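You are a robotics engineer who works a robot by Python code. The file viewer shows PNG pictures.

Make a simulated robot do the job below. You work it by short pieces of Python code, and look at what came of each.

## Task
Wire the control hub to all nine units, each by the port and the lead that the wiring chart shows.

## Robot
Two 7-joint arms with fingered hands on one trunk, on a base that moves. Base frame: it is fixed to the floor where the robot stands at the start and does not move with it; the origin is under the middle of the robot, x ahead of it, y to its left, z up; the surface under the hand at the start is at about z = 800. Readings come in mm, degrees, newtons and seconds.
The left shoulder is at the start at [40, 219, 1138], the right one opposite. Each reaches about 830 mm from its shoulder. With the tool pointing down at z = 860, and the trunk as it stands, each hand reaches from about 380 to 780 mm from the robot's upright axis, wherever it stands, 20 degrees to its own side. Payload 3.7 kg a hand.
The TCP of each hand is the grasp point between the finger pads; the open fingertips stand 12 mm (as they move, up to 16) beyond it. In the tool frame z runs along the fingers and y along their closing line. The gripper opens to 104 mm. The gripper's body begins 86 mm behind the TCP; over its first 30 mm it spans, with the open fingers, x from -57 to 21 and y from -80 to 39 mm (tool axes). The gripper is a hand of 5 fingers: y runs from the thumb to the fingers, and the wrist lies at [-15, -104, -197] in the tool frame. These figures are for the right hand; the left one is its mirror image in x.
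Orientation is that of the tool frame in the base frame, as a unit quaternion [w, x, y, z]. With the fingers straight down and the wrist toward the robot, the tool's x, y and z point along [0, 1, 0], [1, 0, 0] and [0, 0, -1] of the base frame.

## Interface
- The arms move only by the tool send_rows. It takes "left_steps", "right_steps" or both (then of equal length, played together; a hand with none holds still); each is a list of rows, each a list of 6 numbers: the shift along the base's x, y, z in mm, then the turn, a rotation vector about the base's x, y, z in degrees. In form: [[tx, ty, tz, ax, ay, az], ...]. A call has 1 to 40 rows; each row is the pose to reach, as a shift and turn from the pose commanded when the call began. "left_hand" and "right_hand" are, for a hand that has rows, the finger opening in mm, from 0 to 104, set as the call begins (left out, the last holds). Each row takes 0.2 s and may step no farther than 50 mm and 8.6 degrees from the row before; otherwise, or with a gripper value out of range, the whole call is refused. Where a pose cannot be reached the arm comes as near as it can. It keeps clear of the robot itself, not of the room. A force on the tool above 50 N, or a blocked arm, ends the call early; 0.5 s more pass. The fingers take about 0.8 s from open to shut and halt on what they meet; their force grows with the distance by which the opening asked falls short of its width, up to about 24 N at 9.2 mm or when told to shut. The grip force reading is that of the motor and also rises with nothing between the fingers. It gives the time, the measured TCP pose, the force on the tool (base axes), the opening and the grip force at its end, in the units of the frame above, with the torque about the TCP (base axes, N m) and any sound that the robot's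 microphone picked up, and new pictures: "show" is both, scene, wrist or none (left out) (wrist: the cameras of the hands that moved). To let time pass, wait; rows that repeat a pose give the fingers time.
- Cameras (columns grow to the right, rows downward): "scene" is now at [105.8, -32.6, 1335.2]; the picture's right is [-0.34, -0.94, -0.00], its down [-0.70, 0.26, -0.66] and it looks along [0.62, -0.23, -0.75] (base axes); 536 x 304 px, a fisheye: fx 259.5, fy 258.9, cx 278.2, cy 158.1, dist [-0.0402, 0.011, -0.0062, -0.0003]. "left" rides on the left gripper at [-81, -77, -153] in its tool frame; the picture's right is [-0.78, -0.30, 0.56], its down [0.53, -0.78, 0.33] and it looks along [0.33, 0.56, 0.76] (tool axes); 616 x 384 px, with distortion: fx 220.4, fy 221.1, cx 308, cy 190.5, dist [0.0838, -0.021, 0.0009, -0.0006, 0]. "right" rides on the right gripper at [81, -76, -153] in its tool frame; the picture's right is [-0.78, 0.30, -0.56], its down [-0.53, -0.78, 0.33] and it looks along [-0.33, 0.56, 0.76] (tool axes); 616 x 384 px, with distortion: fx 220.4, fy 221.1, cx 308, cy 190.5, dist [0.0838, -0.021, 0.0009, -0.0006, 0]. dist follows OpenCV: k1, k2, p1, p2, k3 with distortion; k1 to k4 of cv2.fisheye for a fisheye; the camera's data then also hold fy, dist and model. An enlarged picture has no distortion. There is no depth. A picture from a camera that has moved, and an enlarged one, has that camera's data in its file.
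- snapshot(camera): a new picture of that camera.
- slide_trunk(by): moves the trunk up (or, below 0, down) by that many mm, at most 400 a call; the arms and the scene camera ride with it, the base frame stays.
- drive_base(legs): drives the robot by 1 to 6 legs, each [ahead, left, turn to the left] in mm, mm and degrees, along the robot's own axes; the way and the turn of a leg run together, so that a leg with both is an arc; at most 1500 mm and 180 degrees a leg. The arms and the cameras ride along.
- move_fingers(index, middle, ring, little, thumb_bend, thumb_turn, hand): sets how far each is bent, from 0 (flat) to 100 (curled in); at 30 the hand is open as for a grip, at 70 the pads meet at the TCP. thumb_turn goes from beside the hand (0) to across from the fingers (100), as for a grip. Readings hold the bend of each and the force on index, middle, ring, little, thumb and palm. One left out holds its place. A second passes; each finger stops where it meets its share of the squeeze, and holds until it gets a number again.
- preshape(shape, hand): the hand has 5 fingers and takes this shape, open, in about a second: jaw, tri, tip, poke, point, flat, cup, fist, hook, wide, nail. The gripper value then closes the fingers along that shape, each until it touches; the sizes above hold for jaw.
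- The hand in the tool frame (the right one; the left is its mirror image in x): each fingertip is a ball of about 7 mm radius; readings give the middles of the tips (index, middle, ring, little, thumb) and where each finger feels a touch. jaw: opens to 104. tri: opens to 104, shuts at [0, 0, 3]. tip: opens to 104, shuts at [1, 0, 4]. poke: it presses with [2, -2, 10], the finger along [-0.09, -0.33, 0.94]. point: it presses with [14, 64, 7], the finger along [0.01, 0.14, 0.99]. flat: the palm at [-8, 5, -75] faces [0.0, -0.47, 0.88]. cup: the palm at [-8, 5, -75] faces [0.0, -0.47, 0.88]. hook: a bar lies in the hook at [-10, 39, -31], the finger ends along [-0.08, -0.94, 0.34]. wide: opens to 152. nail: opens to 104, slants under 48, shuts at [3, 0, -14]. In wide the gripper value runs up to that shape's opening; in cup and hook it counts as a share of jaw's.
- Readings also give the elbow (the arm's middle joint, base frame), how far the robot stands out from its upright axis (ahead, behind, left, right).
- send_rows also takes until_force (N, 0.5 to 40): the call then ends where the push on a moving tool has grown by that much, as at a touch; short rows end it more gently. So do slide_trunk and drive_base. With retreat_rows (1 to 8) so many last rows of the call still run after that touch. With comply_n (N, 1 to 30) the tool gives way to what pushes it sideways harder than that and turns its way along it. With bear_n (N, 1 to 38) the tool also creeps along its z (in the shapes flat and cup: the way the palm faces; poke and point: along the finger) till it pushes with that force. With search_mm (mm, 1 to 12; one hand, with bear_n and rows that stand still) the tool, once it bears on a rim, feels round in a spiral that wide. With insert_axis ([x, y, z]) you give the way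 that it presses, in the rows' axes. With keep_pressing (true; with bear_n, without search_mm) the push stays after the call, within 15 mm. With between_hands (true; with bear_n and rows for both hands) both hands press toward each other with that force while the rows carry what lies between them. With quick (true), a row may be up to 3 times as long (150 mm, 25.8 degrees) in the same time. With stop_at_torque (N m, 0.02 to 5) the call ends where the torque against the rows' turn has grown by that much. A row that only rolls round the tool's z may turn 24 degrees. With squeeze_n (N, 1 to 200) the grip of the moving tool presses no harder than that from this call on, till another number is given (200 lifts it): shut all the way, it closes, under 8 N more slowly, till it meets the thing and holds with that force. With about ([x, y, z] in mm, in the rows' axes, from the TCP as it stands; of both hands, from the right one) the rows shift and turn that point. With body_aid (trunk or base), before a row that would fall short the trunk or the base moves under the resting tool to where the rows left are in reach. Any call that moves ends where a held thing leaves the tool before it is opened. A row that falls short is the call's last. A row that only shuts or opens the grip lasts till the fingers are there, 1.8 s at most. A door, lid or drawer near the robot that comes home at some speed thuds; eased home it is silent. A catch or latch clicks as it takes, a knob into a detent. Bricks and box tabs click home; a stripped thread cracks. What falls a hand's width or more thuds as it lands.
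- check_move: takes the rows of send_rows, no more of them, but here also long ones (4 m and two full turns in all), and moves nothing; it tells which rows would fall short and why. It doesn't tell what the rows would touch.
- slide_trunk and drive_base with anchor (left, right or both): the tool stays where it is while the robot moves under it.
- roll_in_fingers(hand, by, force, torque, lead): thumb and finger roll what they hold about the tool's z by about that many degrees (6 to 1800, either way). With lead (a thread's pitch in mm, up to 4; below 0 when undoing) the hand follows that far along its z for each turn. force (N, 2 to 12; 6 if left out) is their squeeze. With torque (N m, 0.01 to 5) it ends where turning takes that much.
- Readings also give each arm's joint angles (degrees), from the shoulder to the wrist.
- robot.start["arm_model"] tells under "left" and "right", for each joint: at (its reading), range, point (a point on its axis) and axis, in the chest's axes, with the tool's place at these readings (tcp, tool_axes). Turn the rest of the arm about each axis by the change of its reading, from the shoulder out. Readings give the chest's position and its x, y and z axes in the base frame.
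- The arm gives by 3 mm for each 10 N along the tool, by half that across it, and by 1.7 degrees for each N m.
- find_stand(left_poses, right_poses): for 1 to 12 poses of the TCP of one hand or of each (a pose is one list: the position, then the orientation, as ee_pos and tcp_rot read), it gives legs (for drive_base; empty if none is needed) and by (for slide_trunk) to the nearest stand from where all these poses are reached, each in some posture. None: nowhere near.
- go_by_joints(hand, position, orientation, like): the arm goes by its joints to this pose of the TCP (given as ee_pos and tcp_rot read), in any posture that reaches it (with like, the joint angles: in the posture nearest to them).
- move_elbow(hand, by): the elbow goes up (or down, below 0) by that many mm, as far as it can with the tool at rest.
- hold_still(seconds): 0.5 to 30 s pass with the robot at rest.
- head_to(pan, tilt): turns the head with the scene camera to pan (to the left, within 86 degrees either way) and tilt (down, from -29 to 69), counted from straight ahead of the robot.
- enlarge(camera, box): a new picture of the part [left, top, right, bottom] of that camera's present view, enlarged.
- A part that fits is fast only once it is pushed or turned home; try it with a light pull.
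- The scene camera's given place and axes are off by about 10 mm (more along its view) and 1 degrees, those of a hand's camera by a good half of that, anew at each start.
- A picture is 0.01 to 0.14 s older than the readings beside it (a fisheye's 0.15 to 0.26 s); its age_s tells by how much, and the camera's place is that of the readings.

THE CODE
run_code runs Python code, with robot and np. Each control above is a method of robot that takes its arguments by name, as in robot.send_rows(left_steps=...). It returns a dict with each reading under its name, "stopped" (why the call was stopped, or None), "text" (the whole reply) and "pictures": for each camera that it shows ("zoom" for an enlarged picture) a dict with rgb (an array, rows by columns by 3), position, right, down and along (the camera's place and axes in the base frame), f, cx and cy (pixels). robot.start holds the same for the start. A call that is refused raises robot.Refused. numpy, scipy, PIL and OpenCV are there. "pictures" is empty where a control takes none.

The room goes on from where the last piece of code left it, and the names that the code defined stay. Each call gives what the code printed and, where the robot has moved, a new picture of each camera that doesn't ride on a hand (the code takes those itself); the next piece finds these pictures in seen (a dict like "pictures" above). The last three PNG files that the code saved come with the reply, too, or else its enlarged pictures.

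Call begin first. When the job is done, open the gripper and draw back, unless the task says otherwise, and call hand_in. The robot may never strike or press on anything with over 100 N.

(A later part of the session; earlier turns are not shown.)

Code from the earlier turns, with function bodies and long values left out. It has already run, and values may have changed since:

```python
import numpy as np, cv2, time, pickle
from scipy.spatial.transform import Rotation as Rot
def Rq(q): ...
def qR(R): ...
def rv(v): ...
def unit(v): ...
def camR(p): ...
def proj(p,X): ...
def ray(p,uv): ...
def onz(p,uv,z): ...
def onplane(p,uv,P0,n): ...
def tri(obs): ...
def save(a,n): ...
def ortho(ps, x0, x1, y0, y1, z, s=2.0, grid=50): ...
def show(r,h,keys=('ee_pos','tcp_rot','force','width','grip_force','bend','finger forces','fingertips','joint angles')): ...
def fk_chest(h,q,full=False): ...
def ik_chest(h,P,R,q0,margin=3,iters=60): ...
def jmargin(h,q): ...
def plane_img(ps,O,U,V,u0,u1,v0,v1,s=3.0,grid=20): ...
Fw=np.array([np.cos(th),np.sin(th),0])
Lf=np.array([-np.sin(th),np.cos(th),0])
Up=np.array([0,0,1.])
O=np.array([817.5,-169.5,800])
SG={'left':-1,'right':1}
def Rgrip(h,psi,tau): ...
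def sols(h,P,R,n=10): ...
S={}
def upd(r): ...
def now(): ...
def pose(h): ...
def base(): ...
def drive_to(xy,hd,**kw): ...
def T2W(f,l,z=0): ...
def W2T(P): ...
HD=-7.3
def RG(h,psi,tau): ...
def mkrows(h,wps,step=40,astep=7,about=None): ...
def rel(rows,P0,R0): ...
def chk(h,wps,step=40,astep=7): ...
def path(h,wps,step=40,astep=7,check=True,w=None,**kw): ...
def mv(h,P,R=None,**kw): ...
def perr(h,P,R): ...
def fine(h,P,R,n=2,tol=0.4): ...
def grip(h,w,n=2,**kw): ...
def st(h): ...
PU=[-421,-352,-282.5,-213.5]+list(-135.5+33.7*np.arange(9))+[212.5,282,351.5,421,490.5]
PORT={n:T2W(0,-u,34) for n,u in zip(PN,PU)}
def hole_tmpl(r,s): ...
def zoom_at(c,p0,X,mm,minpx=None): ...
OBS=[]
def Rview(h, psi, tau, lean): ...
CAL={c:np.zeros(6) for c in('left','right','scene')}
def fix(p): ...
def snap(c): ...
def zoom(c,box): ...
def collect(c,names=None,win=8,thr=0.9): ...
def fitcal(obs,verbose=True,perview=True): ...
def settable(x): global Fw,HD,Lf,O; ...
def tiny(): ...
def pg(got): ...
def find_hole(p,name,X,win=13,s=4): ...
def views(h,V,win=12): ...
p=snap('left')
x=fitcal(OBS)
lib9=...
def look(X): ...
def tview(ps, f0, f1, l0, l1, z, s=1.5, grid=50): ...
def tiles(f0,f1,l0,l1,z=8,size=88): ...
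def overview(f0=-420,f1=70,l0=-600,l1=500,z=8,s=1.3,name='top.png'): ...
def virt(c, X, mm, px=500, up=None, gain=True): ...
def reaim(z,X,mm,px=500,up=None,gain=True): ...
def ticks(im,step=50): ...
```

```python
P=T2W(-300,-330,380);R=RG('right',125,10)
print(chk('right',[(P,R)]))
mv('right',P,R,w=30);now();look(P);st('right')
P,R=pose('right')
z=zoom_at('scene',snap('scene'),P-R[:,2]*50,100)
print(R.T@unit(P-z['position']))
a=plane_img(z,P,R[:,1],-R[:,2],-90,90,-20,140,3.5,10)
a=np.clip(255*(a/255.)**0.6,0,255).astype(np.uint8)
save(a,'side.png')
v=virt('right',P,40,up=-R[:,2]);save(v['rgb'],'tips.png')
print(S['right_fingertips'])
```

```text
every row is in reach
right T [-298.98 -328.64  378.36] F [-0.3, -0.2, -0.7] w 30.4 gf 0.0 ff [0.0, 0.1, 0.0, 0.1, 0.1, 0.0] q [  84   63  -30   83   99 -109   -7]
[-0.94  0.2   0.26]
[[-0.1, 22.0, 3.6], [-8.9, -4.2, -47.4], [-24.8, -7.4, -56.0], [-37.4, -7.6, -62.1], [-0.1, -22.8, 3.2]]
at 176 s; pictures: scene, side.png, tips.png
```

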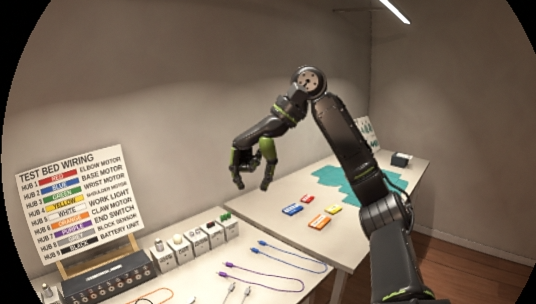

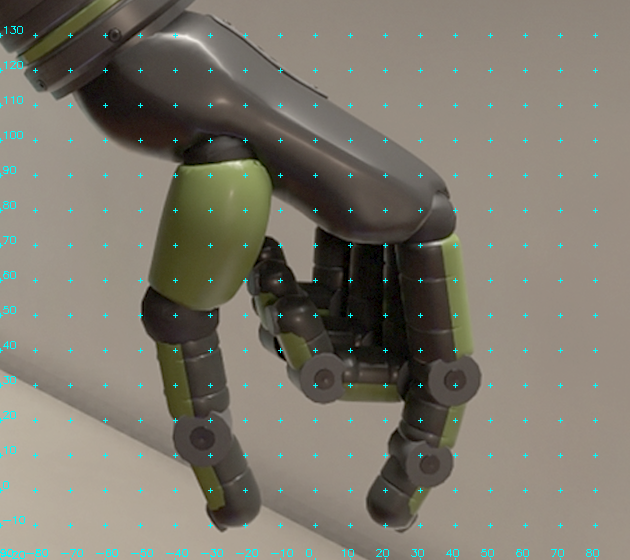

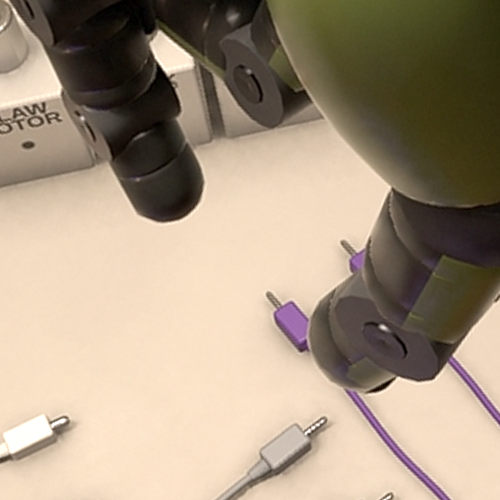

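```python
def TU(f,u,z): return T2W(f,-u,z)
def UT(P): t=W2T(P); return np.array([t[0],-t[1],t[2]])
def st(h):
    P,R=pose(h);print(h,'fuz',UT(P),'F',S[h+'_force'],'w',S[h+'_width'],'gf',S[h+'_grip_force'],'ff',S[h+'_finger forces'],'q',np.round(S[h+'_joint angles']).astype(int))
r=upd(robot.slide_trunk(by=60))
R=RG('right',88,15)
path('right',[(TU(-250,200,250),RG('right',90,15)),(TU(-120,-60,130),R),(TU(-100,-83,70),R)]);now();st('right')
X=TU(-96,-83,8)
look(X)
v1=virt('right',X,35,600);v2=virt('scene',X,35,600)
save(np.hstack([ticks(v1['rgb']),ticks(v2['rgb'])]),'v.png')
```

```text
right fuz [-101.48  -82.52   70.46] F [0.1, 1.0, -0.1] w 30.4 gf 0.1 ff [0.0, 0.1, 0.1, 0.0, 0.1, 0.1] q [ 60   8 -67  67  32 -61  62]
at 186 s; pictures: scene, v.png
```

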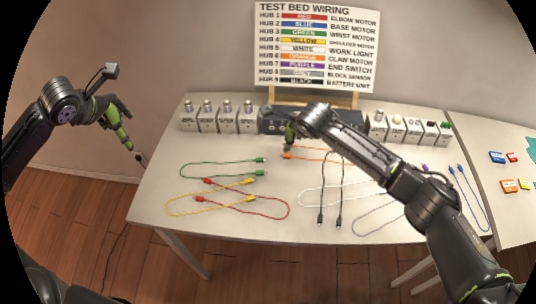

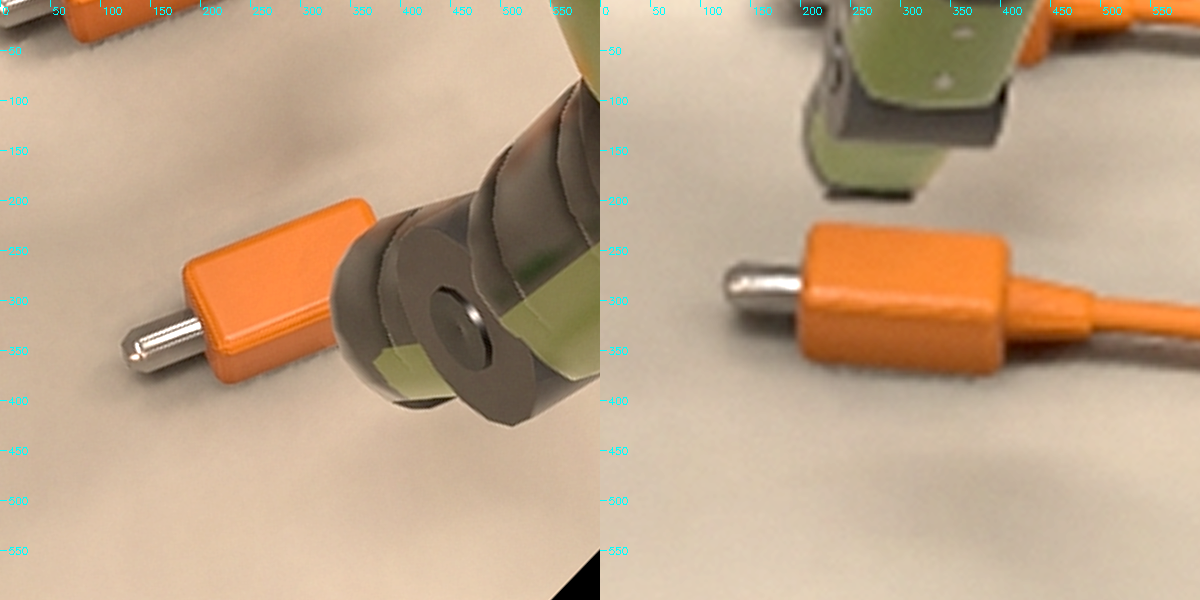

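```python
lib10=r'''
from scipy.optimize import minimize
from scipy.ndimage import map_coordinates
DIM=dict(L=24.,W=12.,H=12.,r=1.3,pl=9.,pr=2.75)
DIMS=dict(L=24.,W=12.,H=12.,r=1.3,pl=14.,pr=1.75)
def Rplug(psi,pitch=0,roll=0): return rv([0,0,psi+HD])@rv([0,-pitch,0])@rv([roll,0,0])
def angs(R):
    a=Rot.from_matrix(rv([0,0,-HD])@R).as_euler('ZYX',degrees=True);return np.array([a[0],-a[1],a[2]])
def edges(C,R,cam,D):
    # silhouette points (3D), outward normals, weights ; C = middle of the body, R columns: pin, left, up
    c=R.T@(cam-C);r=D['r'];hs=np.array([D['L'],D['W'],D['H']])/2;hi=hs-r;pts=[];nr=[];wt=[]
    for ax in range(3):
        b,d=(ax+1)%3,(ax+2)%3
        for sb in(-1,1):
            for sd in(-1,1):
                vb=c[b]*sb>hi[b];vd=c[d]*sd>hi[d]
                if vb==vd: continue
                n=14 if ax==0 else 7
                p=np.zeros((n,3));p[:,ax]=np.linspace(-hi[ax]+.3,hi[ax]-.3,n);p[:,b]=sb*hi[b];p[:,d]=sd*hi[d]
                e=np.eye(3)[ax];m=np.cross(e,c-p[n//2]);m/=np.linalg.norm(m)
                if m[b]*sb+m[d]*sd<0: m=-m
                pts.append(p+r*m);nr.append(np.tile(m,(n,1)));wt.append(np.ones(n))
    m=unit(np.cross([1,0,0],c-np.array([hs[0]+5,0,0])))
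    for s in(-1,1):
        p=np.zeros((8,3));p[:,0]=np.linspace(hs[0]+1,hs[0]+D['pl']-2.2,8)
        pts.append(p+s*m*D['pr']);nr.append(np.tile(s*m,(8,1)));wt.append(np.ones(8))
    return np.vstack(pts)@R.T+C,np.vstack(nr)@R.T,np.concatenate(wt)
def blocked(v,X):
    # points hidden by the last links of thumb and index of either hand
    out=np.zeros(len(X),bool);cam=v['position'];d=X-cam;L=np.linalg.norm(d,axis=1);d=d/L[:,None]
    for h in('left','right'):
        s=v['S'];P=np.array(s[h+'_ee_pos']);R=Rq(s[h+'_tcp_rot']);ft=np.array(s[h+'_fingertips'])
        if np.linalg.norm(P-X[0])>120: continue
        for tp,sg in((ft[0],1),(ft[4],-1)):
            for off,rad in(((0,0),7.2),((3,-5),7.5),((6,-10),8.5),((9,-16),10),((12,-26),10),((15,-36),10),((16,-50),13),((10,-70),19)):
                c=P+R@(tp+np.array([0,sg*off[0],off[1]]))-cam;t=d@c
                out|=(np.linalg.norm(c-t[:,None]*d,axis=1)<rad)&(t<L+2)
    return out
def grads(v,sig):
    key=('g',sig)
    if key not in v:
        mmpx=v['d']/v['f'];s=max(sig/mmpx,0.8)
        g=cv2.GaussianBlur(v['rgb'].astype(np.float32),(0,0),s)
        v[key]=(cv2.Sobel(g,-1,1,0)/8*s*2.5,cv2.Sobel(g,-1,0,1)/8*s*2.5)
    return v[key]
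def escore(v,C,R,D,sig,g0=25.):
    X,N,w=edges(C,R,v['position'],D);uv=proj(v,X);n=proj(v,X+N*0.3)-uv;n/=np.linalg.norm(n,axis=1)[:,None]
    gx,gy=grads(v,sig);U=uv[:,0].astype(np.float32)[None];V=uv[:,1].astype(np.float32)[None]
    a=cv2.remap(gx,U,V,cv2.INTER_LINEAR)[0];b=cv2.remap(gy,U,V,cv2.INTER_LINEAR)[0]
    gn=np.linalg.norm(a*n[:,:1]+b*n[:,1:],axis=1);gt=np.linalg.norm(a*n[:,1:]-b*n[:,:1],axis=1)
    s=np.maximum(gn-gt,0);s=s/(s+g0)
    w=w*~blocked(v,X)
    return float((s*w).sum()/max(w.sum(),25))
def fitplug(vs,C,R,D,sd,axes=None,sigs=(1.0,0.5,0.25),starts=25,k=0.006,vsd=0.7):
    # sd: prior widths for 3 shifts (along axes) and roll, pitch, yaw
    sd=np.array(sd,float);A=R if axes is None else axes;nv=len(vs)
    for v in vs: v['d']=np.linalg.norm(C-v['position'])
    def un(x): return C+A@(x[:3]*sd[:3]),R@rv(x[3:6]*sd[3:6])
    def off(x,i): return 0 if i==0 else vsd*(vs[i]['right']*x[4+2*i]+vs[i]['down']*x[5+2*i])
    def cost(x,sig):
        c,r=un(x);return -np.mean([escore(v,c+off(x,i),r,D,sig) for i,v in enumerate(vs)])+k*x@x
    n=4+2*nv;rg=np.random.default_rng(1)
    xs=[np.zeros(n)]+[np.r_[rg.normal(size=6)*0.8,np.zeros(n-6)] for i in range(starts*12)]
    xs.sort(key=lambda x:cost(x,sigs[0]));xs=xs[:3]+[np.zeros(n)]
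    stp=np.r_[np.minimum(1,1.0/sd[:3]),np.minimum(1,4/sd[3:6]),np.ones(n-6)]
    for j,sig in enumerate(sigs):
        rs=[minimize(cost,x,args=(sig,),method='Nelder-Mead',options=dict(initial_simplex=np.vstack([x,x+np.diag(stp*sig)]),maxfev=70*n,xatol=.01,fatol=2e-4,adaptive=True)) for x in xs]
        rs.sort(key=lambda r:r.fun);xs=[r.x for r in rs[:(2 if j==0 else 1)]]
    x=xs[0];c,r=un(x)
    return c,r,[round(escore(v,c+off(x,i),r,D,sigs[-1]),2) for i,v in enumerate(vs)]
def drawplug(v,C,R,D,im=None,col=(0,255,0)):
    im=(v['rgb'] if im is None else im).copy()
    X,N,w=edges(C,R,v['position'],D);b=blocked(v,X)
    for q,bb in zip(proj(v,X),b): cv2.circle(im,(int(round(q[0])),int(round(q[1]))),1,(255,0,255) if bb else col,-1)
    q=proj(v,C+R[:,0]*(D['L']/2+D['pl']));cv2.drawMarker(im,(int(round(q[0])),int(round(q[1]))),(255,0,0),cv2.MARKER_CROSS,9,1)
    return im
'''
open('lib10.py','w').write(lib10); exec(lib10)
t0=time.time()
C,Rp,sc=fitplug([v1,v2],TU(-96,-83,6),Rplug(88),DIM,[3,3,1.5,3,3,6])
print(UT(C),angs(Rp),sc,time.time()-t0)
save(np.hstack([drawplug(v,C,Rp,DIM) for v in (v1,v2)]),'v.png')
```

```text
[-93.85 -82.74   6.  ] [86.53  0.96  0.84] [0.61, 0.57] 3.991257429122925
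at 186 s; pictures: v.png
```

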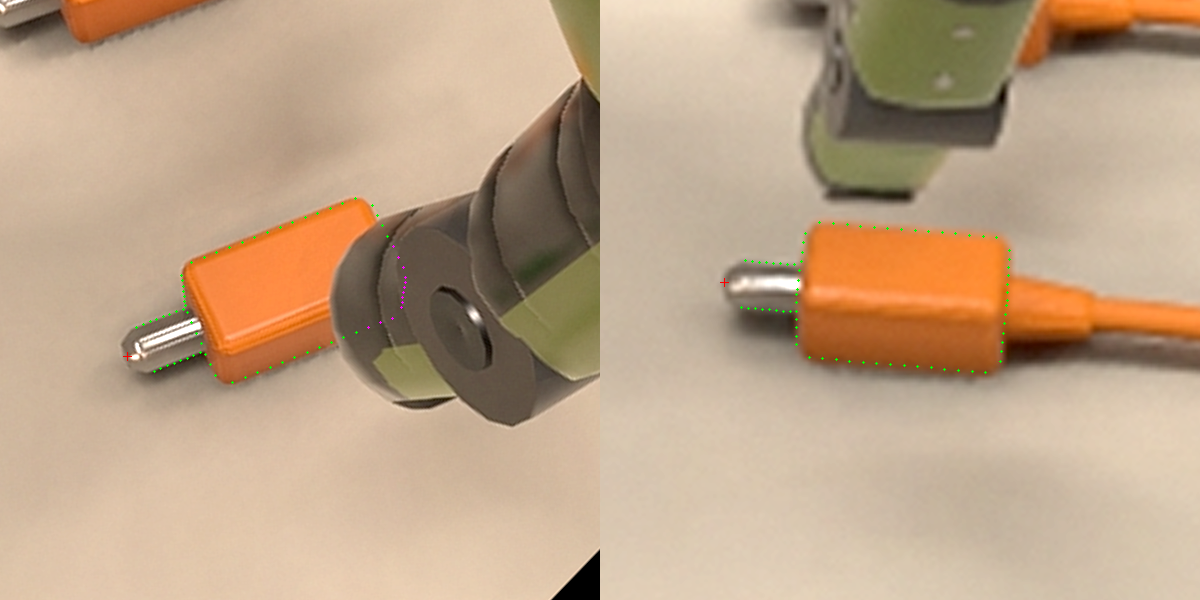

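```python
lib11=r'''
def gpose(h,C,psi,tau=15,back=1.5,zt=13.0,roll=0):
    R=RG(h,psi,tau);p=Rplug(psi)[:,0]
    R=rv(p*roll)@R
    B=np.array(C)-p*back;B[2]=O[2]+zt-3.4
    return B-R[:,2]*3.5,R
def slow(h,d,n=None,**kw):
    d=np.array(d,float);n=n or int(max(1,np.ceil(np.linalg.norm(d)/3)))
    return upd(robot.send_rows(**{h+'_steps':[[float(v) for v in np.r_[d*(i+1)/n,0,0,0]] for i in range(n)]},**kw))
'''
open('lib11.py','w').write(lib11); exec(lib11)
h='right'
P,R=gpose(h,C,86.5)
mv(h,P+Up*20,R,w=26,step=20);print(fine(h,P+Up*20,R));st(h);print(S[h+'_fingertips'])
mv(h,P+Up*5,R,step=5);print(fine(h,P+Up*5,R));st(h)
r=slow(h,[0,0,-9],n=9,until_force=2);print(r['stopped']);st(h);now();st(h)
v1=virt('right',C,35,500);v2=virt('scene',C,35,500)
save(np.hstack([drawplug(v,C,Rp,DIM) for v in (v1,v2)]),'v.png')
```

```text
(array([-1.27,  0.11, -0.48]), array([0.  , 0.11, 0.04]))
right fuz [-92.73 -80.36  33.46] F [0.2, 0.4, -0.2] w 24.5 gf 0.1 ff [0.1, 0.0, 0.0, 0.0, 0.0, 0.1] q [ 58   6 -67  61  30 -56  63]
[[0.0, 19.9, 4.9], [-8.9, -4.2, -47.4], [-25.0, -6.9, -55.3], [-35.8, -8.3, -62.3], [0.1, -21.2, 1.9]]
(array([ 0.43, -1.19, -1.38]), array([-0.01, -0.22,  0.07]))
right fuz [-94.55 -81.49  19.36] F [0.0, 0.2, 0.4] w 24.5 gf 0.1 ff [0.0, 0.0, 0.0, 0.0, 0.0, 0.0] q [ 56   5 -67  58  29 -54  63]
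stopped in row 8 (right hand): the force on the tool changed by as much as was asked; the commanded pose now lies on the row's line, as far along as the tool got
right fuz [-93.94 -81.45  12.56] F [-0.1, -0.2, 1.2] w 27.9 gf 0.1 ff [0.0, 0.0, 0.0, 0.1, 0.6, 0.1] q [ 57   5 -69  58  29 -53  63]
right fuz [-93.72 -81.27  12.46] F [-0.2, 0.1, -0.4] w 28.6 gf 0.1 ff [0.1, 0.1, 0.0, 0.0, 0.2, 0.0] q [ 57   5 -69  58  29 -53  63]
at 197 s; pictures: scene, v.png
```

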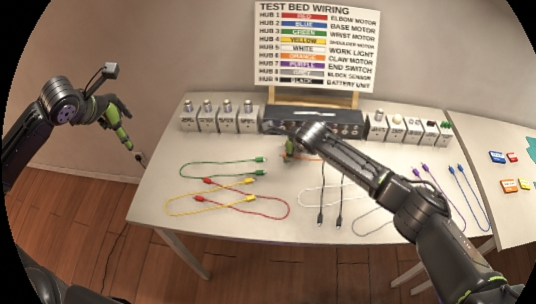

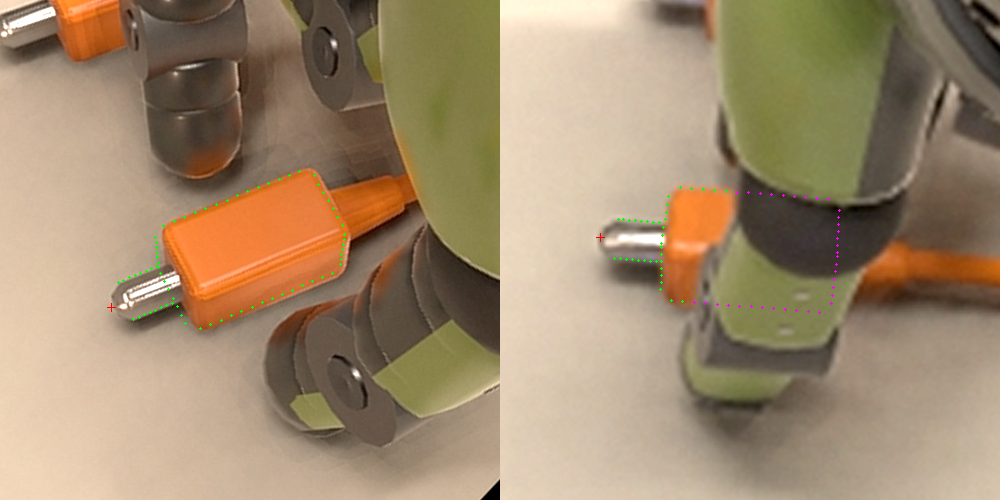

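```python
slow(h,[0,0,0.6],n=1)
r=grip(h,0,n=5);st(h);print(S[h+'_fingertips'])
r=slow(h,[0,0,30],n=6);now();st(h);print(S[h+'_fingertips'])
lib12=r'''
HOLD={}
def inhand(h,D,guess=None,extra=(),show=True,sd=(2,0.5,1.5,4,8,3),px=440):
    P,R=pose(h);ft=np.array(S[h+'_fingertips']);mid=(ft[0]+ft[4])/2
    if guess is None: guess=HOLD[h][:2]
    c,r=guess;c=np.array(c,float);c[1]=mid[1]
    C0=P+R@c;R0=R@r
    vs=[virt(k,C0+R0[:,0]*4,28,px) for k in (h,)+tuple(extra)]
    C,Rr,sc=fitplug(vs,C0,R0,D,sd)
    HOLD[h]=(R.T@(C-P),R.T@Rr,D)
    print('in hand',HOLD[h][0],'mid',mid,'angles',angs(Rr),'pin tip',UT(C+Rr[:,0]*(12+D['pl'])),sc)
    ims=[drawplug(v,C,Rr,D) for v in vs]
    if show: save(np.hstack(ims),'v.png')
    return ims
'''
open('lib12.py','w').write(lib12); exec(lib12)
g=(R.T@(C-P),R.T@Rp)
look(pose(h)[0])
ims=inhand(h,DIM,g,extra=('scene',))
```

```text
right fuz [-95.62 -80.18  12.86] F [-0.3, 0.2, -0.4] w 8.8 gf 24.0 ff [21.8, 0.0, 0.1, 0.0, 21.8, 0.0] q [ 57   5 -69  58  29 -53  64]
[[1.5, 11.8, 4.0], [-7.6, -3.3, -58.0], [-25.9, -5.7, -64.3], [-36.9, -5.1, -69.6], [-0.4, -10.3, 2.6]]
right fuz [-94.66 -81.68  41.96] F [-1.0, 0.3, 0.2] w 8.8 gf 24.0 ff [21.8, 0.1, 0.1, 0.1, 21.8, 0.0] q [ 58   6 -67  62  30 -57  63]
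[[1.5, 11.8, 4.0], [-8.1, -2.4, -59.2], [-25.4, -3.8, -65.2], [-36.9, -5.1, -69.6], [-0.4, -10.3, 2.6]]
in hand [0.53 1.94 5.65] mid [1.35 1.15 3.15] angles [90.3   2.67  3.65] pin tip [ -92.84 -104.59   37.51] [0.42, 0.65]
at 205 s; pictures: scene, v.png
```

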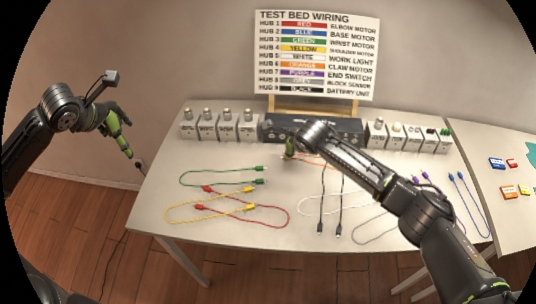

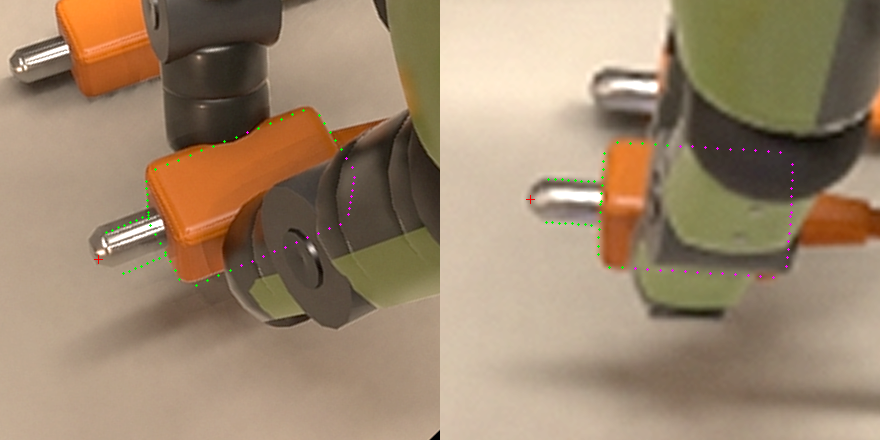

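```python
lib13=r'''
from scipy.optimize import differential_evolution
_edges0=globals().get('_edges0',edges)
def edges(C,R,cam,D):
    X,N,w=_edges0(C,R,cam,D);w=w.copy();w[-16:]=1.3
    c=R.T@(cam-C);x0=D['L']/2+D['pl'];rr=D['pr']*0.55
    v=unit(c-np.array([x0,0,0]));m=unit(np.cross([1,0,0],v));e=np.cross(v,m);e*=np.sign(e[0])
    k=np.cross([1,0,0],m);k*=np.sign(k@e)
    pts=[np.array([x0,0,0])+rr*(np.cos(a)*k+np.sin(a)*m) for a in(-.5,0,.5)];nr=[e,e,e]
    for s in(-1,1):
        for t in(.35,.7):
            pts.append(np.array([x0-1.6*t,0,0])+s*m*(rr+(D['pr']-rr)*t)+k*0.5);nr.append(unit(s*m+0.8*e))
    return np.vstack([X,np.array(pts)@R.T+C]),np.vstack([N,np.array(nr)@R.T]),np.r_[w,np.ones(7)*1.3]
def fitplug(vs,C,R,D,sd,axes=None,k=0.004,vsd=0.7,rng_=2.6):
    sd=np.array(sd,float);A=R if axes is None else axes;nv=len(vs)
    for v in vs: v['d']=np.linalg.norm(C-v['position'])
    def un(x): return C+A@(x[:3]*sd[:3]),R@rv(x[3:6]*sd[3:6])
    def off(x,i): return 0 if i==0 else vsd*(vs[i]['right']*x[4+2*i]+vs[i]['down']*x[5+2*i])
    W=np.array([1.0 if v['cam']!='scene' else 0.6 for v in vs]);W/=W.sum()
    def cost(x,sigs):
        c,r=un(x);return -sum(W[i]*escore(v,c+off(x,i),r,D,sigs) for i,v in enumerate(vs))+k*x@x
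    n=4+2*nv;best=[]
    for seed,sig in((0,0.7),(1,0.45)):
        s=differential_evolution(cost,[(-rng_,rng_)]*n,args=(sig,),popsize=9,maxiter=55,seed=seed,polish=False,x0=np.zeros(n),tol=0.004,mutation=(0.4,0.9),recombination=0.9)
        x=s.x
        for sg in(0.35,0.2):
            stp=np.r_[np.minimum(1,1.0/sd[:3]),np.minimum(1,5/sd[3:6]),np.ones(n-6)]
            q=minimize(cost,x,args=(sg,),method='Nelder-Mead',options=dict(initial_simplex=np.vstack([x,x+np.diag(stp*sg*1.5)]),maxfev=90*n,xatol=.01,fatol=2e-4,adaptive=True));x=q.x
        best.append((q.fun,x))
    x=min(best,key=lambda b:b[0])[1];c,r=un(x)
    return c,r,[round(escore(v,c+off(x,i),r,D,0.2),2) for i,v in enumerate(vs)]
'''
open('lib13.py','w').write(lib13); exec(lib13)
t0=time.time()
ims=inhand(h,DIM,g);print(time.time()-t0)
ims2=inhand(h,DIM,g,extra=('scene',));print(time.time()-t0)
save(np.hstack(ims+ims2),'v.png')
```

```text
in hand [0.53 1.89 5.16] mid [1.35 1.15 3.15] angles [87.23  1.92  3.64] pin tip [ -91.77 -104.45   37.71] [0.53]
6.417374610900879
in hand [0.58 1.85 5.06] mid [1.35 1.15 3.15] angles [87.26  1.7   3.4 ] pin tip [ -91.83 -104.49   37.74] [0.53, 0.55]
19.43810725212097
at 210 s; pictures: v.png
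```

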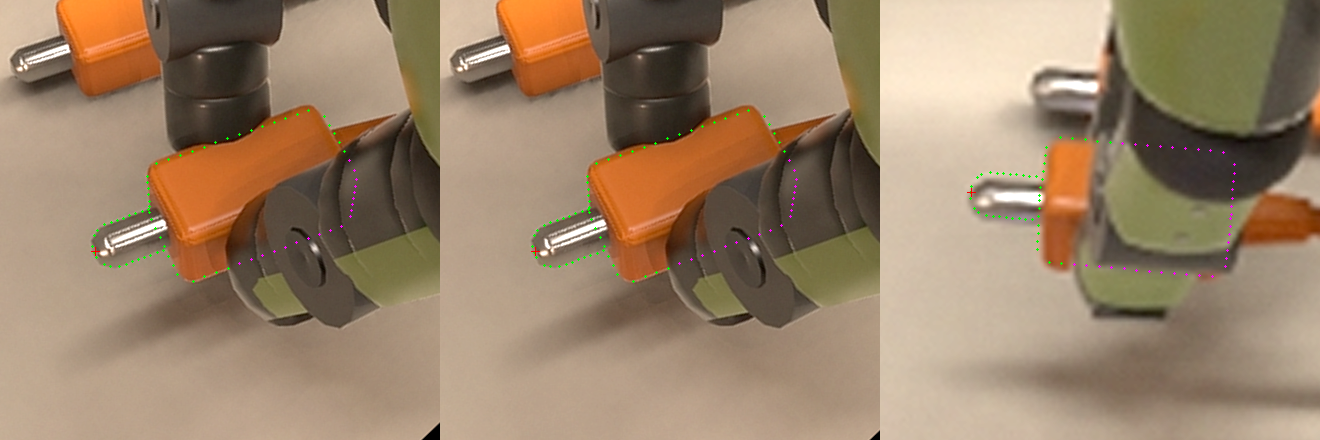

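```python
def best_ik(h,P,R,n=8):
    out=[]
    for q3 in np.linspace(-100,0,n):
        q,ok=ik_chest(h,np.array(P,float),R,[60,30,q3,70,20,-85,100],margin=2,iters=50)
        if ok and q[5]<0: out.append(q)
    if not out: return None
    return max(out,key=lambda q:jmargin(h,q))
for tau in (15,25):
  for dz in (-300,-380):
    print('tau',tau,'dz',dz)
    for ah in (520,570,620,660):
        row=[]
        for lat in (0,100,200,300,400,500):
            q=best_ik('right',[ah,-lat,dz],Rgrip('right',0,tau))
            row.append('   --    ' if q is None else '%3d(e%3d)'%(jmargin('right',q),q[3]))
        print(ah,*row)
r=upd(robot.head_to(pan=0,tilt=60));p=snap('scene')
save(ticks(cv2.resize(p['rgb'],None,fx=2,fy=2),100),'s.png')
```

```text
tau 15 dz -300
520   3(e 63)   4(e 82)   4(e 93)   4(e 97)  16(e 95)  29(e 87)
570   4(e 45)   3(e 67)   4(e 79)   9(e 83)  19(e 82)  32(e 73)
620    --       9(e 47)  10(e 62)  15(e 67)  25(e 65)  36(e 55)
660    --       8(e 15)  18(e 43)  22(e 50)  31(e 47)  31(e 33)
tau 15 dz -380
520   4(e 54)   5(e 74)   6(e 85)  13(e 89)  25(e 88)  38(e 80)
570   4(e 30)   9(e 58)  11(e 71)  18(e 75)  28(e 73)  41(e 65)
620    --      17(e 34)  20(e 52)  25(e 58)  34(e 55)  42(e 44)
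660    --        --      24(e 27)  33(e 37)  32(e 34)    --    
tau 25 dz -300
520    --       4(e 89)   3(e 99)   7(e104)  21(e102)  36(e 94)
570   3(e 56)   6(e 76)   4(e 87)  12(e 91)  24(e 89)  38(e 81)
620   5(e 33)   9(e 59)  11(e 72)  18(e 77)  29(e 75)  41(e 66)
660    --      18(e 41)  18(e 57)  24(e 62)  34(e 60)  46(e 50)
tau 25 dz -380
520   5(e 62)   6(e 80)   7(e 91)  16(e 95)  27(e 94)  39(e 86)
570  10(e 44)  10(e 66)  13(e 78)  21(e 83)  31(e 81)  43(e 72)
620    --      19(e 48)  21(e 62)  27(e 67)  36(e 65)  47(e 56)
660    --      11(e 21)  29(e 45)  34(e 52)  42(e 49)  34(e 36)
at 213 s; pictures: scene, s.png
```

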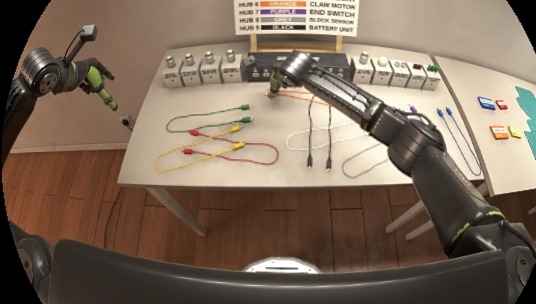

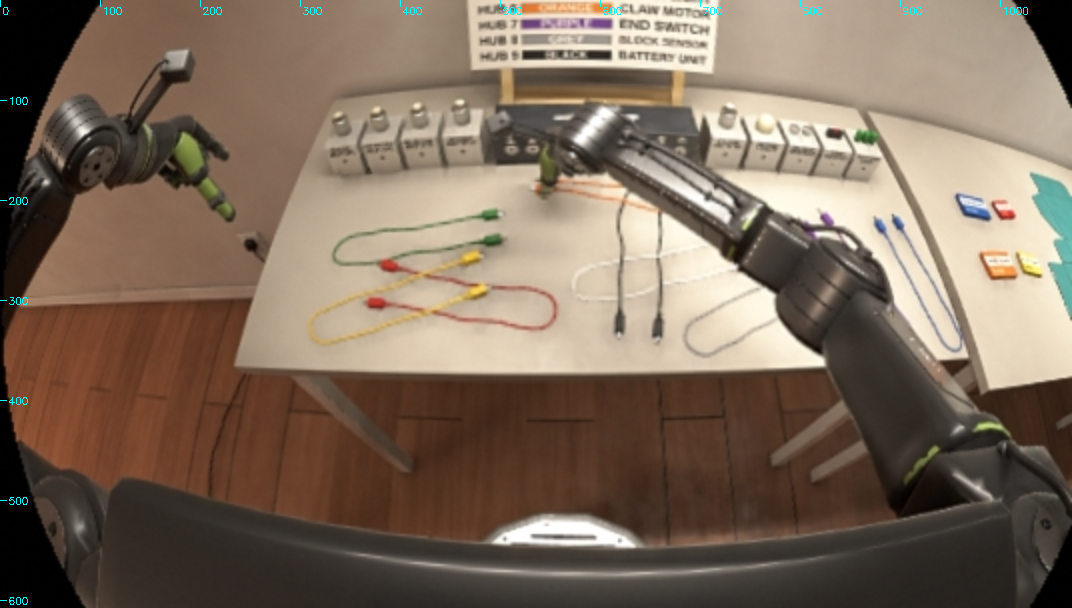

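```python
for uv in ((408,468),(775,462),(815,478)):
    print(UT(onz(p,np.array(uv)/2,0)))
print('base front',UT(onz(p,np.array((565,515))/2,250)),UT(np.r_[base()[:2],800]),base(),S['chest position'],S['trunk travel left (down, up)'])
print('table corners',UT(onz(p,np.array((236,365))/2,800)),UT(onz(p,np.array((968,358))/2,800)))
```

```text
[-315.94 -490.5  -800.34]
[-317.19  557.81 -800.34]
[-379.84  684.92 -800.34]
base front [-470.76  -52.63 -550.34] [-722.2   -64.01   -0.34] [109.9 -11.7  -7.6] [114.4, -12.3, 1200.9] [-439.0, 32.0]
table corners [-368.09 -534.65   -0.34] [-371.26  605.46   -0.34]
at 213 s; pictures: none, as the robot has not moved
```

```python
lib14=r'''
def stand(f,u,anchor=None,hd=None):
    kw={} if anchor is None else dict(anchor=anchor)
    r=drive_to(TU(f,u,0),HD if hd is None else hd,**kw);print('base',UT(np.r_[base()[:2],800])[:2],round(base()[2]-HD,1));return r
def ppose(h,tip,psi=0,pitch=0,roll=0):
    # hand pose that puts the pin tip at tip, pin along psi; roll is that of the hand's closing line
    c,r,D=HOLD[h];a=r[:,0]
    y=np.array([0,1.,0]);y=unit(y-a*(a@y));A=np.array([a,y,np.cross(a,y)]).T
    Rw=Rplug(psi,pitch,roll);yw=-SG[h]*Rw[:,1];B=np.array([Rw[:,0],yw,np.cross(Rw[:,0],yw)]).T
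    R=B@A.T
    return np.array(tip)-R@(c+a*(12+D['pl'])),R
def tipnow(h):
    c,r,D=HOLD[h];P,R=pose(h);return P+R@(c+r[:,0]*(12+D['pl']))
'''
open('lib14.py','w').write(lib14); exec(lib14)
mv(h,TU(-110,-40,70),RG(h,70,15),step=25,astep=5)
r=stand(-640,-220,anchor='right');st(h)
P,R=ppose(h,PORT['h6']-Fw*45+Up*10)
print(chk(h,[(P,R)]))
mv(h,P,R,step=20,astep=5);now();st(h)
look(PORT['h6'])
ims=inhand(h,DIM,show=False)
p=snap(h);save(np.hstack([ims[0][:384],p['rgb']]),'v.png')
```

```text
base [-644.03 -219.81] 0.3
right fuz [-109.19  -40.98   70.76] F [0.1, 0.7, 0.4] w 8.2 gf 24.2 ff [22.6, 0.0, 0.0, 0.1, 22.6, 0.0] q [ 45  45 -60 108  27 -72  83]
every row is in reach
right fuz [-68.94  32.97  49.66] F [-0.3, 0.4, 0.2] w 8.3 gf 24.0 ff [23.1, 0.0, 0.1, 0.0, 23.0, 0.0] q [  49   22  -52   77   11 -110  126]
in hand [-0.02 -0.25  7.94] mid [0.35 0.65 2.5 ] angles [ 6.92 -3.85  8.91] pin tip [-46.39  30.22  40.52] [0.54]
at 229 s; pictures: scene, v.png
```

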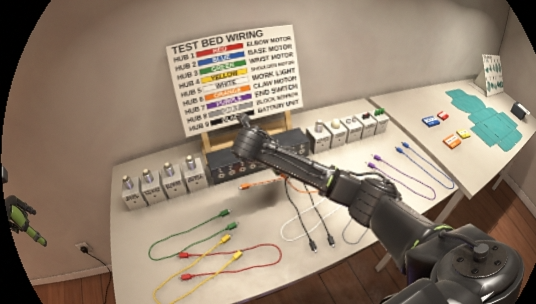

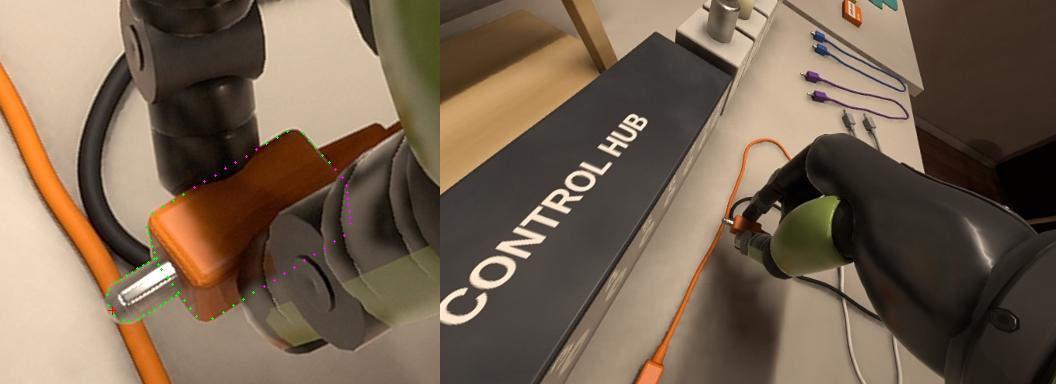

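```python
lib15=r'''
CAMP={'left':np.array([-81,-77,-153.]),'right':np.array([81,-76,-153.])}
CAMR={'left':np.array([[-.78,-.30,.56],[.53,-.78,.33],[.33,.56,.76]]).T,'right':np.array([[-.78,.30,-.56],[-.53,-.78,.33],[-.33,.56,.76]]).T}
def handpts(h):
    s=SG[h]
    return np.array([[0,20,5,12],[0,-20,5,12],[0,40,-30,12],[-30*s,25,-35,22],[-45*s,15,-45,15],[0,-35,-60,22],[-15*s,0,-95,42],[-15*s,-55,-130,45],[-15*s,-104,-197,55],[81*s,-76,-153,28]],float)
def clearance(X,rad):
    # distance of balls from table, boxes and chart
    T=np.array([UT(x) for x in X]);d=T[:,2].copy()
    for lo,hi in(((0,-460,0),(90,530,115)),((60,-230,0),(220,230,460))):
        q=np.maximum(np.maximum(np.array(lo)-T,T-np.array(hi)),0);d=np.minimum(d,np.linalg.norm(q,axis=1))
    return d-rad
def tochest(P,R):
    C=np.array(S['chest axes']).T;return C.T@(P-np.array(S['chest position'])),C.T@R
def armpts(h,q):
    p,r,pts,ax=fk_chest(h,q,True);C=np.array(S['chest axes']).T;c0=np.array(S['chest position'])
    hp=handpts(h);X=np.vstack([p+hp[:,:3]@r.T,[pts[3]+(pts[5]-pts[3])*t for t in(0,.25,.5,.75)]])
    return X@C.T+c0,np.r_[hp[:,3],[60,55,50,50]]
def viewpose(h,X,cam,spread=40,n=1500,minclear=45,seed=0,other=True):
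    rg=np.random.default_rng(seed);o='left' if h=='right' else 'right';q0=np.array(S[h+'_joint angles'])
    oX,oR=armpts(o,np.array(S[o+'_joint angles']));cands=[]
    for i in range(n):
        c=np.array(cam)+rg.normal(size=3)*spread*0.5
        R=Rview(h,SG[h]*rg.uniform(60,190),rg.uniform(-20,60),rg.uniform(-10,60))
        P=c-R@CAMP[h];v=(R@CAMR[h]).T@(X-c)
        if v[2]<50: continue
        x,y=v[0]/v[2]*-SG[h],v[1]/v[2]
        if not(0.28<x<1.05 and abs(y)<0.6 or (-0.5<x<1.05 and -0.65<y<-0.42)): continue
        hp=handpts(h);W=P+hp[:,:3]@R.T
        if clearance(W,hp[:,3]).min()<minclear: continue
        if (np.linalg.norm(W[:,None]-oX[None],axis=2)-hp[:,3][:,None]-oR[None]).min()<35: continue
        cands.append((np.linalg.norm(c-cam),P,R))
    cands.sort(key=lambda a:a[0]);out=[]
    for d,P,R in cands[:60]:
        q,ok=ik_chest(h,*tochest(P,R),q0,margin=8)
        if not ok: continue
        W,rad=armpts(h,q)
        if clearance(W,rad).min()<minclear or (np.linalg.norm(W[:,None]-oX[None],axis=2)-rad[:,None]-oR[None]).min()<30: continue
        out.append((d*0.5+0.25*np.abs(q-q0).sum()/2-min(jmargin(h,q),25),P,R,q))
    out.sort(key=lambda a:a[0]);return out
'''
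open('lib15.py','w').write(lib15); exec(lib15)
grip('left',20)
out=viewpose('left',tipnow(h),TU(-110,-200,120),n=4000)
for o in out[:4]: print(round(o[0]),UT(o[1]),UT(o[1]+o[2]@CAMP['left']),np.round(o[3]),chk('left',[(o[1],o[2])]))
st('left')
```

```text
left fuz [-195.14 -606.11  261.16] F [-0.2, 0.4, 0.3] w 21.3 gf 0.0 ff [0.0, 0.1, 0.0, 0.1, 0.1, 0.0] q [ 82  88 -72 122  65 -72  75]
at 234 s; pictures: scene
```

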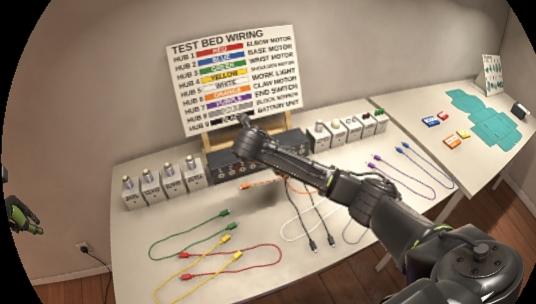

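```python
lib16=r'''
def viewpose(h,X,cam,spread=50,n=1500,minclear=40,seed=0,nik=250):
    rg=np.random.default_rng(seed);o='left' if h=='right' else 'right';q0=np.array(S[h+'_joint angles'])
    oX,oR=armpts(o,np.array(S[o+'_joint angles']));cands=[]
    CR=camR(dict(right=CAMR[h][:,0],down=CAMR[h][:,1],along=CAMR[h][:,2]))
    for i in range(n):
        c=np.array(cam)+rg.normal(size=3)*spread
        x,y=rg.uniform(-.5,1.05),rg.uniform(-.65,.6)
        if not(x>0.3 or y<-0.42): continue
        v=unit([x*-SG[h],y,1]);d=unit(X-c)
        R0=Rot.align_vectors([d],[v])[0].as_matrix();R=rv(d*rg.uniform(-180,180))@R0@CR.T
        P=c-R@CAMP[h];hp=handpts(h);W=P+hp[:,:3]@R.T
        if clearance(W,hp[:,3]).min()<minclear: continue
        if (np.linalg.norm(W[:,None]-oX[None],axis=2)-hp[:,3][:,None]-oR[None]).min()<35: continue
        cands.append((np.linalg.norm(c-cam),P,R))
    cands.sort(key=lambda a:a[0]);out=[]
    for d,P,R in cands[:nik]:
        q,ok=ik_chest(h,*tochest(P,R),q0,margin=8,iters=40)
        if not ok: continue
        W,rad=armpts(h,q)
        if clearance(W,rad).min()<minclear or (np.linalg.norm(W[:,None]-oX[None],axis=2)-rad[:,None]-oR[None]).min()<30: continue
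        out.append((d*0.6+0.15*np.abs(q-q0).sum()-min(jmargin(h,q),25),P,R,q))
    out.sort(key=lambda a:a[0]);return out
def pathclear(h,wps):
    rows,P0,R0=mkrows(h,wps,25,6);q=np.array(S[h+'_joint angles']);o='left' if h=='right' else 'right'
    oX,oR=armpts(o,np.array(S[o+'_joint angles']));a=b=1e9
    for P,R in rows:
        q,ok=ik_chest(h,*tochest(P,R),q,margin=0,iters=15);W,rad=armpts(h,q)
        a=min(a,clearance(W,rad).min());b=min(b,(np.linalg.norm(W[:,None]-oX[None],axis=2)-rad[:,None]-oR[None]).min())
    return round(a),round(b)
'''
open('lib16.py','w').write(lib16); exec(lib16)
out=viewpose('left',tipnow(h),TU(-150,-220,120),n=4000)
for o in out[:6]: print(round(o[0]),UT(o[1]),UT(o[1]+o[2]@CAMP['left']),np.round(o[3]),chk('left',[(o[1],o[2])])[:60],pathclear('left',[(o[1],o[2])]))
```

```text
34 [-208.13  -38.65  116.19] [-127.33 -209.29  132.09] [ 44.  15. -70.  82. 102. -37. 127.] every row is in reach (50, 36)
35 [-231.63  -36.03  125.34] [-148.99 -204.95  148.49] [ 44.  17. -73.  88. 101. -30. 120.] every row is in reach (52, 36)
40 [-270.7  -108.76   97.03] [-162.75 -253.41  154.66] [ 46.  28. -76.  96. 101. -41. 116.] every row is in reach (40, 101)
45 [-197.41  -76.51  100.16] [-107.59 -238.48  140.11] [ 46.  19. -70.  81. 104. -42. 120.] every row is in reach (40, 54)
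45 [-218.16  -90.1   132.51] [-148.62 -266.3   128.62] [ 44.  25. -70.  94. 106. -37. 144.] every row is in reach (73, 43)
52 [-223.72  -57.32   85.57] [-158.92 -232.87  115.24] [  75.   16. -109.   89.  127.  -22.  162.] every row is in reach (44, 68)
at 234 s; pictures: scene
```

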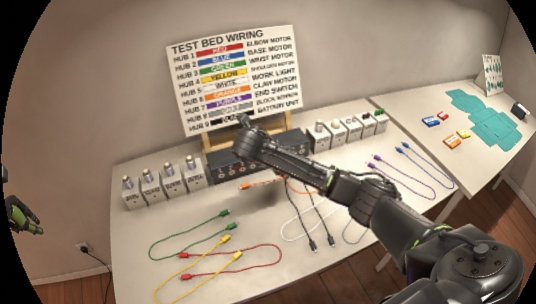

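```python
o=out[3]
path('left',[(o[1]+Up*60+Lf*60,o[2]),(o[1],o[2])],step=30,astep=6);now();st('left');st(h)
ims=inhand(h,DIM,extra=('left',),show=False,px=500)
save(np.hstack(ims),'v.png')
p=snap('left');save(p['rgb'],'left.png');print(S[h+'_fingertips'])
```

```text
left fuz [-194.7   -75.16   99.96] F [-0.6, 0.6, -0.6] w 21.3 gf 0.1 ff [0.0, 0.0, 0.1, 0.1, 0.0, 0.0] q [ 49  20 -74  82 108 -40 118]
right fuz [-68.85  32.86  49.76] F [0.4, -0.2, 0.3] w 8.6 gf 24.3 ff [23.1, 0.0, 0.0, 0.1, 23.2, 0.0] q [  49   22  -52   78   11 -110  126]
in hand [-0.75  1.07  6.14] mid [0.2  0.55 2.55] angles [10.01  0.33  8.85] pin tip [-47.48  30.27  43.74] [0.32, 0.69]
[[2.0, 11.4, 2.9], [-8.1, -2.4, -59.2], [-25.4, -3.8, -65.2], [-36.9, -5.1, -69.6], [-1.6, -10.3, 2.2]]
at 240 s; pictures: scene, v.png, left.png
```

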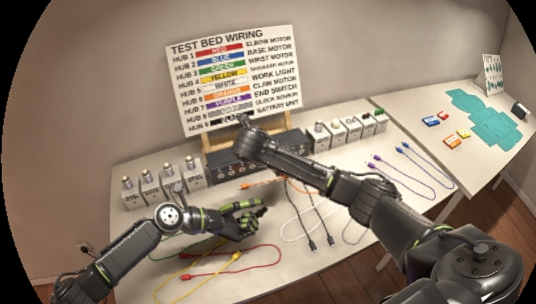

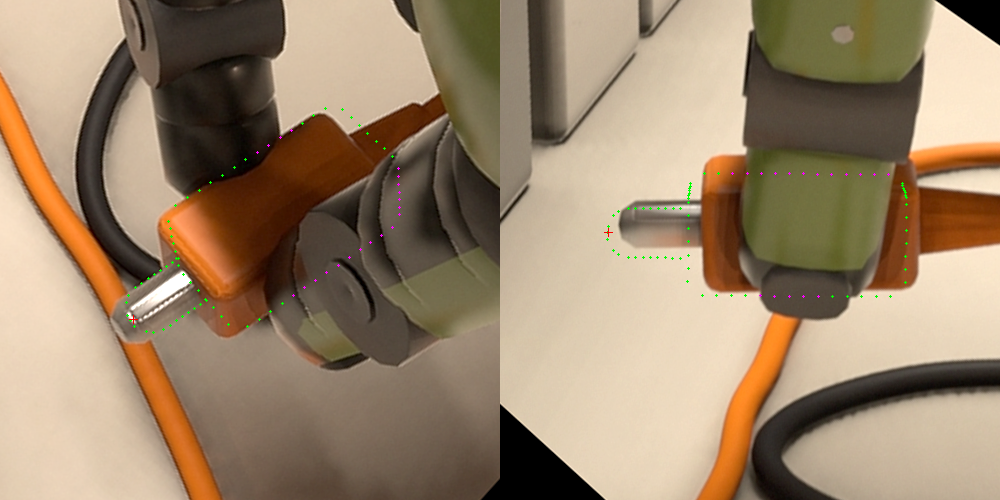

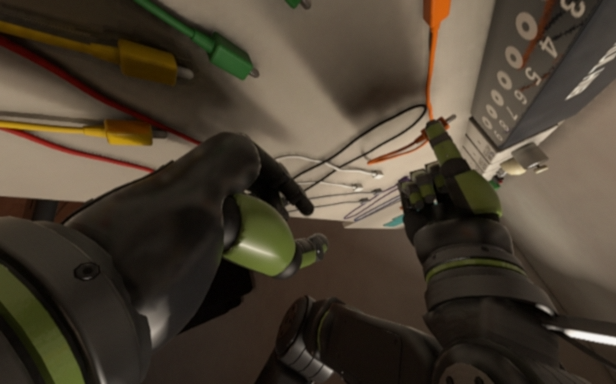

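```python
lib17=r'''
def fit2(vs,C,R,D,sd,k=0.004,vsd=0.9):
    sd=np.array(sd,float);nv=len(vs)
    c1,r1,sc=fitplug(vs[:1],C,R,D,sd)
    if nv==1: return c1,r1,sc,[]
    for v in vs: v['d']=np.linalg.norm(C-v['position'])
    d0=unit(c1-vs[0]['position']);ax=unit(np.cross(d0,r1[:,0]));ex=[unit(np.cross(d0,v['along'])) for v in vs[1:]]
    def un1(x): return c1+d0*x[0],rv(ax*x[1])@r1@rv([x[2],0,0])
    def cost1(x):
        c,r=un1(x)
        return -escore(vs[0],c,r,D,0.4)*0.5-sum(escore(v,c+ex[i]*x[3+i],r,D,0.45) for i,v in enumerate(vs[1:]))+k*((x[0]/4)**2+(x[1]/8)**2+(x[2]/8)**2+np.sum((x[3:]/1.2)**2))
    s=differential_evolution(cost1,[(-8,8),(-15,15),(-15,15)]+[(-3,3)]*(nv-1),popsize=15,maxiter=50,seed=0,polish=False,tol=0.003)
    c2,r2=un1(s.x);x=np.r_[np.zeros(6),s.x[3:]]
    def un(x): return c2+x[:3],r2@rv(x[3:6]*5)
    def cost(x,sig):
        c,r=un(x);return -escore(vs[0],c,r,D,sig)-sum(escore(v,c+ex[i]*x[6+i],r,D,sig) for i,v in enumerate(vs[1:]))+k*np.sum((x[6:]/1.2)**2)
    for sg in(0.35,0.2):
        x=minimize(cost,x,args=(sg,),method='Nelder-Mead',options=dict(initial_simplex=np.vstack([x,x+np.eye(len(x))*sg*1.5]),maxfev=800,xatol=.01,fatol=2e-4,adaptive=True)).x
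    c,r=un(x);offs=[ex[i]*x[6+i] for i in range(nv-1)]
    return c,r,[round(escore(v,c+([0]+offs)[i],r,D,0.2),2) for i,v in enumerate(vs)],offs
def inhand(h,D,guess=None,extra=(),show=True,sd=(2,0.3,1.5,4,7,3),px=440):
    P,R=pose(h);ft=np.array(S[h+'_fingertips']);mid=(ft[0]+ft[4])/2;n=unit(ft[0]-ft[4])
    if guess is None: guess=HOLD[h][:2]
    c,r=guess;c=np.array(c,float)
    ny=n*np.sign(n@r[:,1]);a=unit(r[:,0]-ny*(ny@r[:,0]));r=np.array([a,ny,np.cross(a,ny)]).T
    c=c-ny*((c-mid)@ny)
    C0=P+R@c;R0=R@r
    vs=[virt(k,C0+R0[:,0]*4,28,px) for k in (h,)+tuple(extra)]
    C,Rr,sc,offs=fit2(vs,C0,R0,D,sd)
    HOLD[h]=(R.T@(C-P),R.T@Rr,D)
    print('in hand: pinch in plug axes',Rr.T@(P+R@mid-C),'angles',angs(Rr),'(prior',angs(R0),') pin tip',UT(C+Rr[:,0]*(12+D['pl'])),sc,offs)
    ims=[drawplug(v,C+([0]+offs)[i],Rr,D) for i,v in enumerate(vs)]
    if show: save(np.hstack(ims),'v.png')
    return ims
'''
open('lib17.py','w').write(lib17); exec(lib17)
now()
ims0=inhand(h,DIM,show=False)
ims=inhand(h,DIM,extra=('left',),show=False)
save(np.hstack(ims0+ims),'v.png');print(S[h+'_fingertips'])
```

```text
in hand: pinch in plug axes [-1.66  0.61  4.47] angles [7.74 2.11 3.44] (prior [7.11 0.31 0.46] ) pin tip [-45.09  30.99  43.79] [0.49] []
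in hand: pinch in plug axes [-1.76  1.07  4.3 ] angles [8.43 1.41 7.41] (prior [7.09 2.1  0.46] ) pin tip [-45.05  30.87  43.61] [0.5, 0.71] [array([-2.96, -0.7 ,  1.19])]
[[2.0, 11.4, 2.9], [-8.1, -2.4, -59.2], [-25.4, -3.8, -65.2], [-36.9, -5.1, -69.6], [-0.9, -9.7, 2.1]]
at 241 s; pictures: scene, v.png
```

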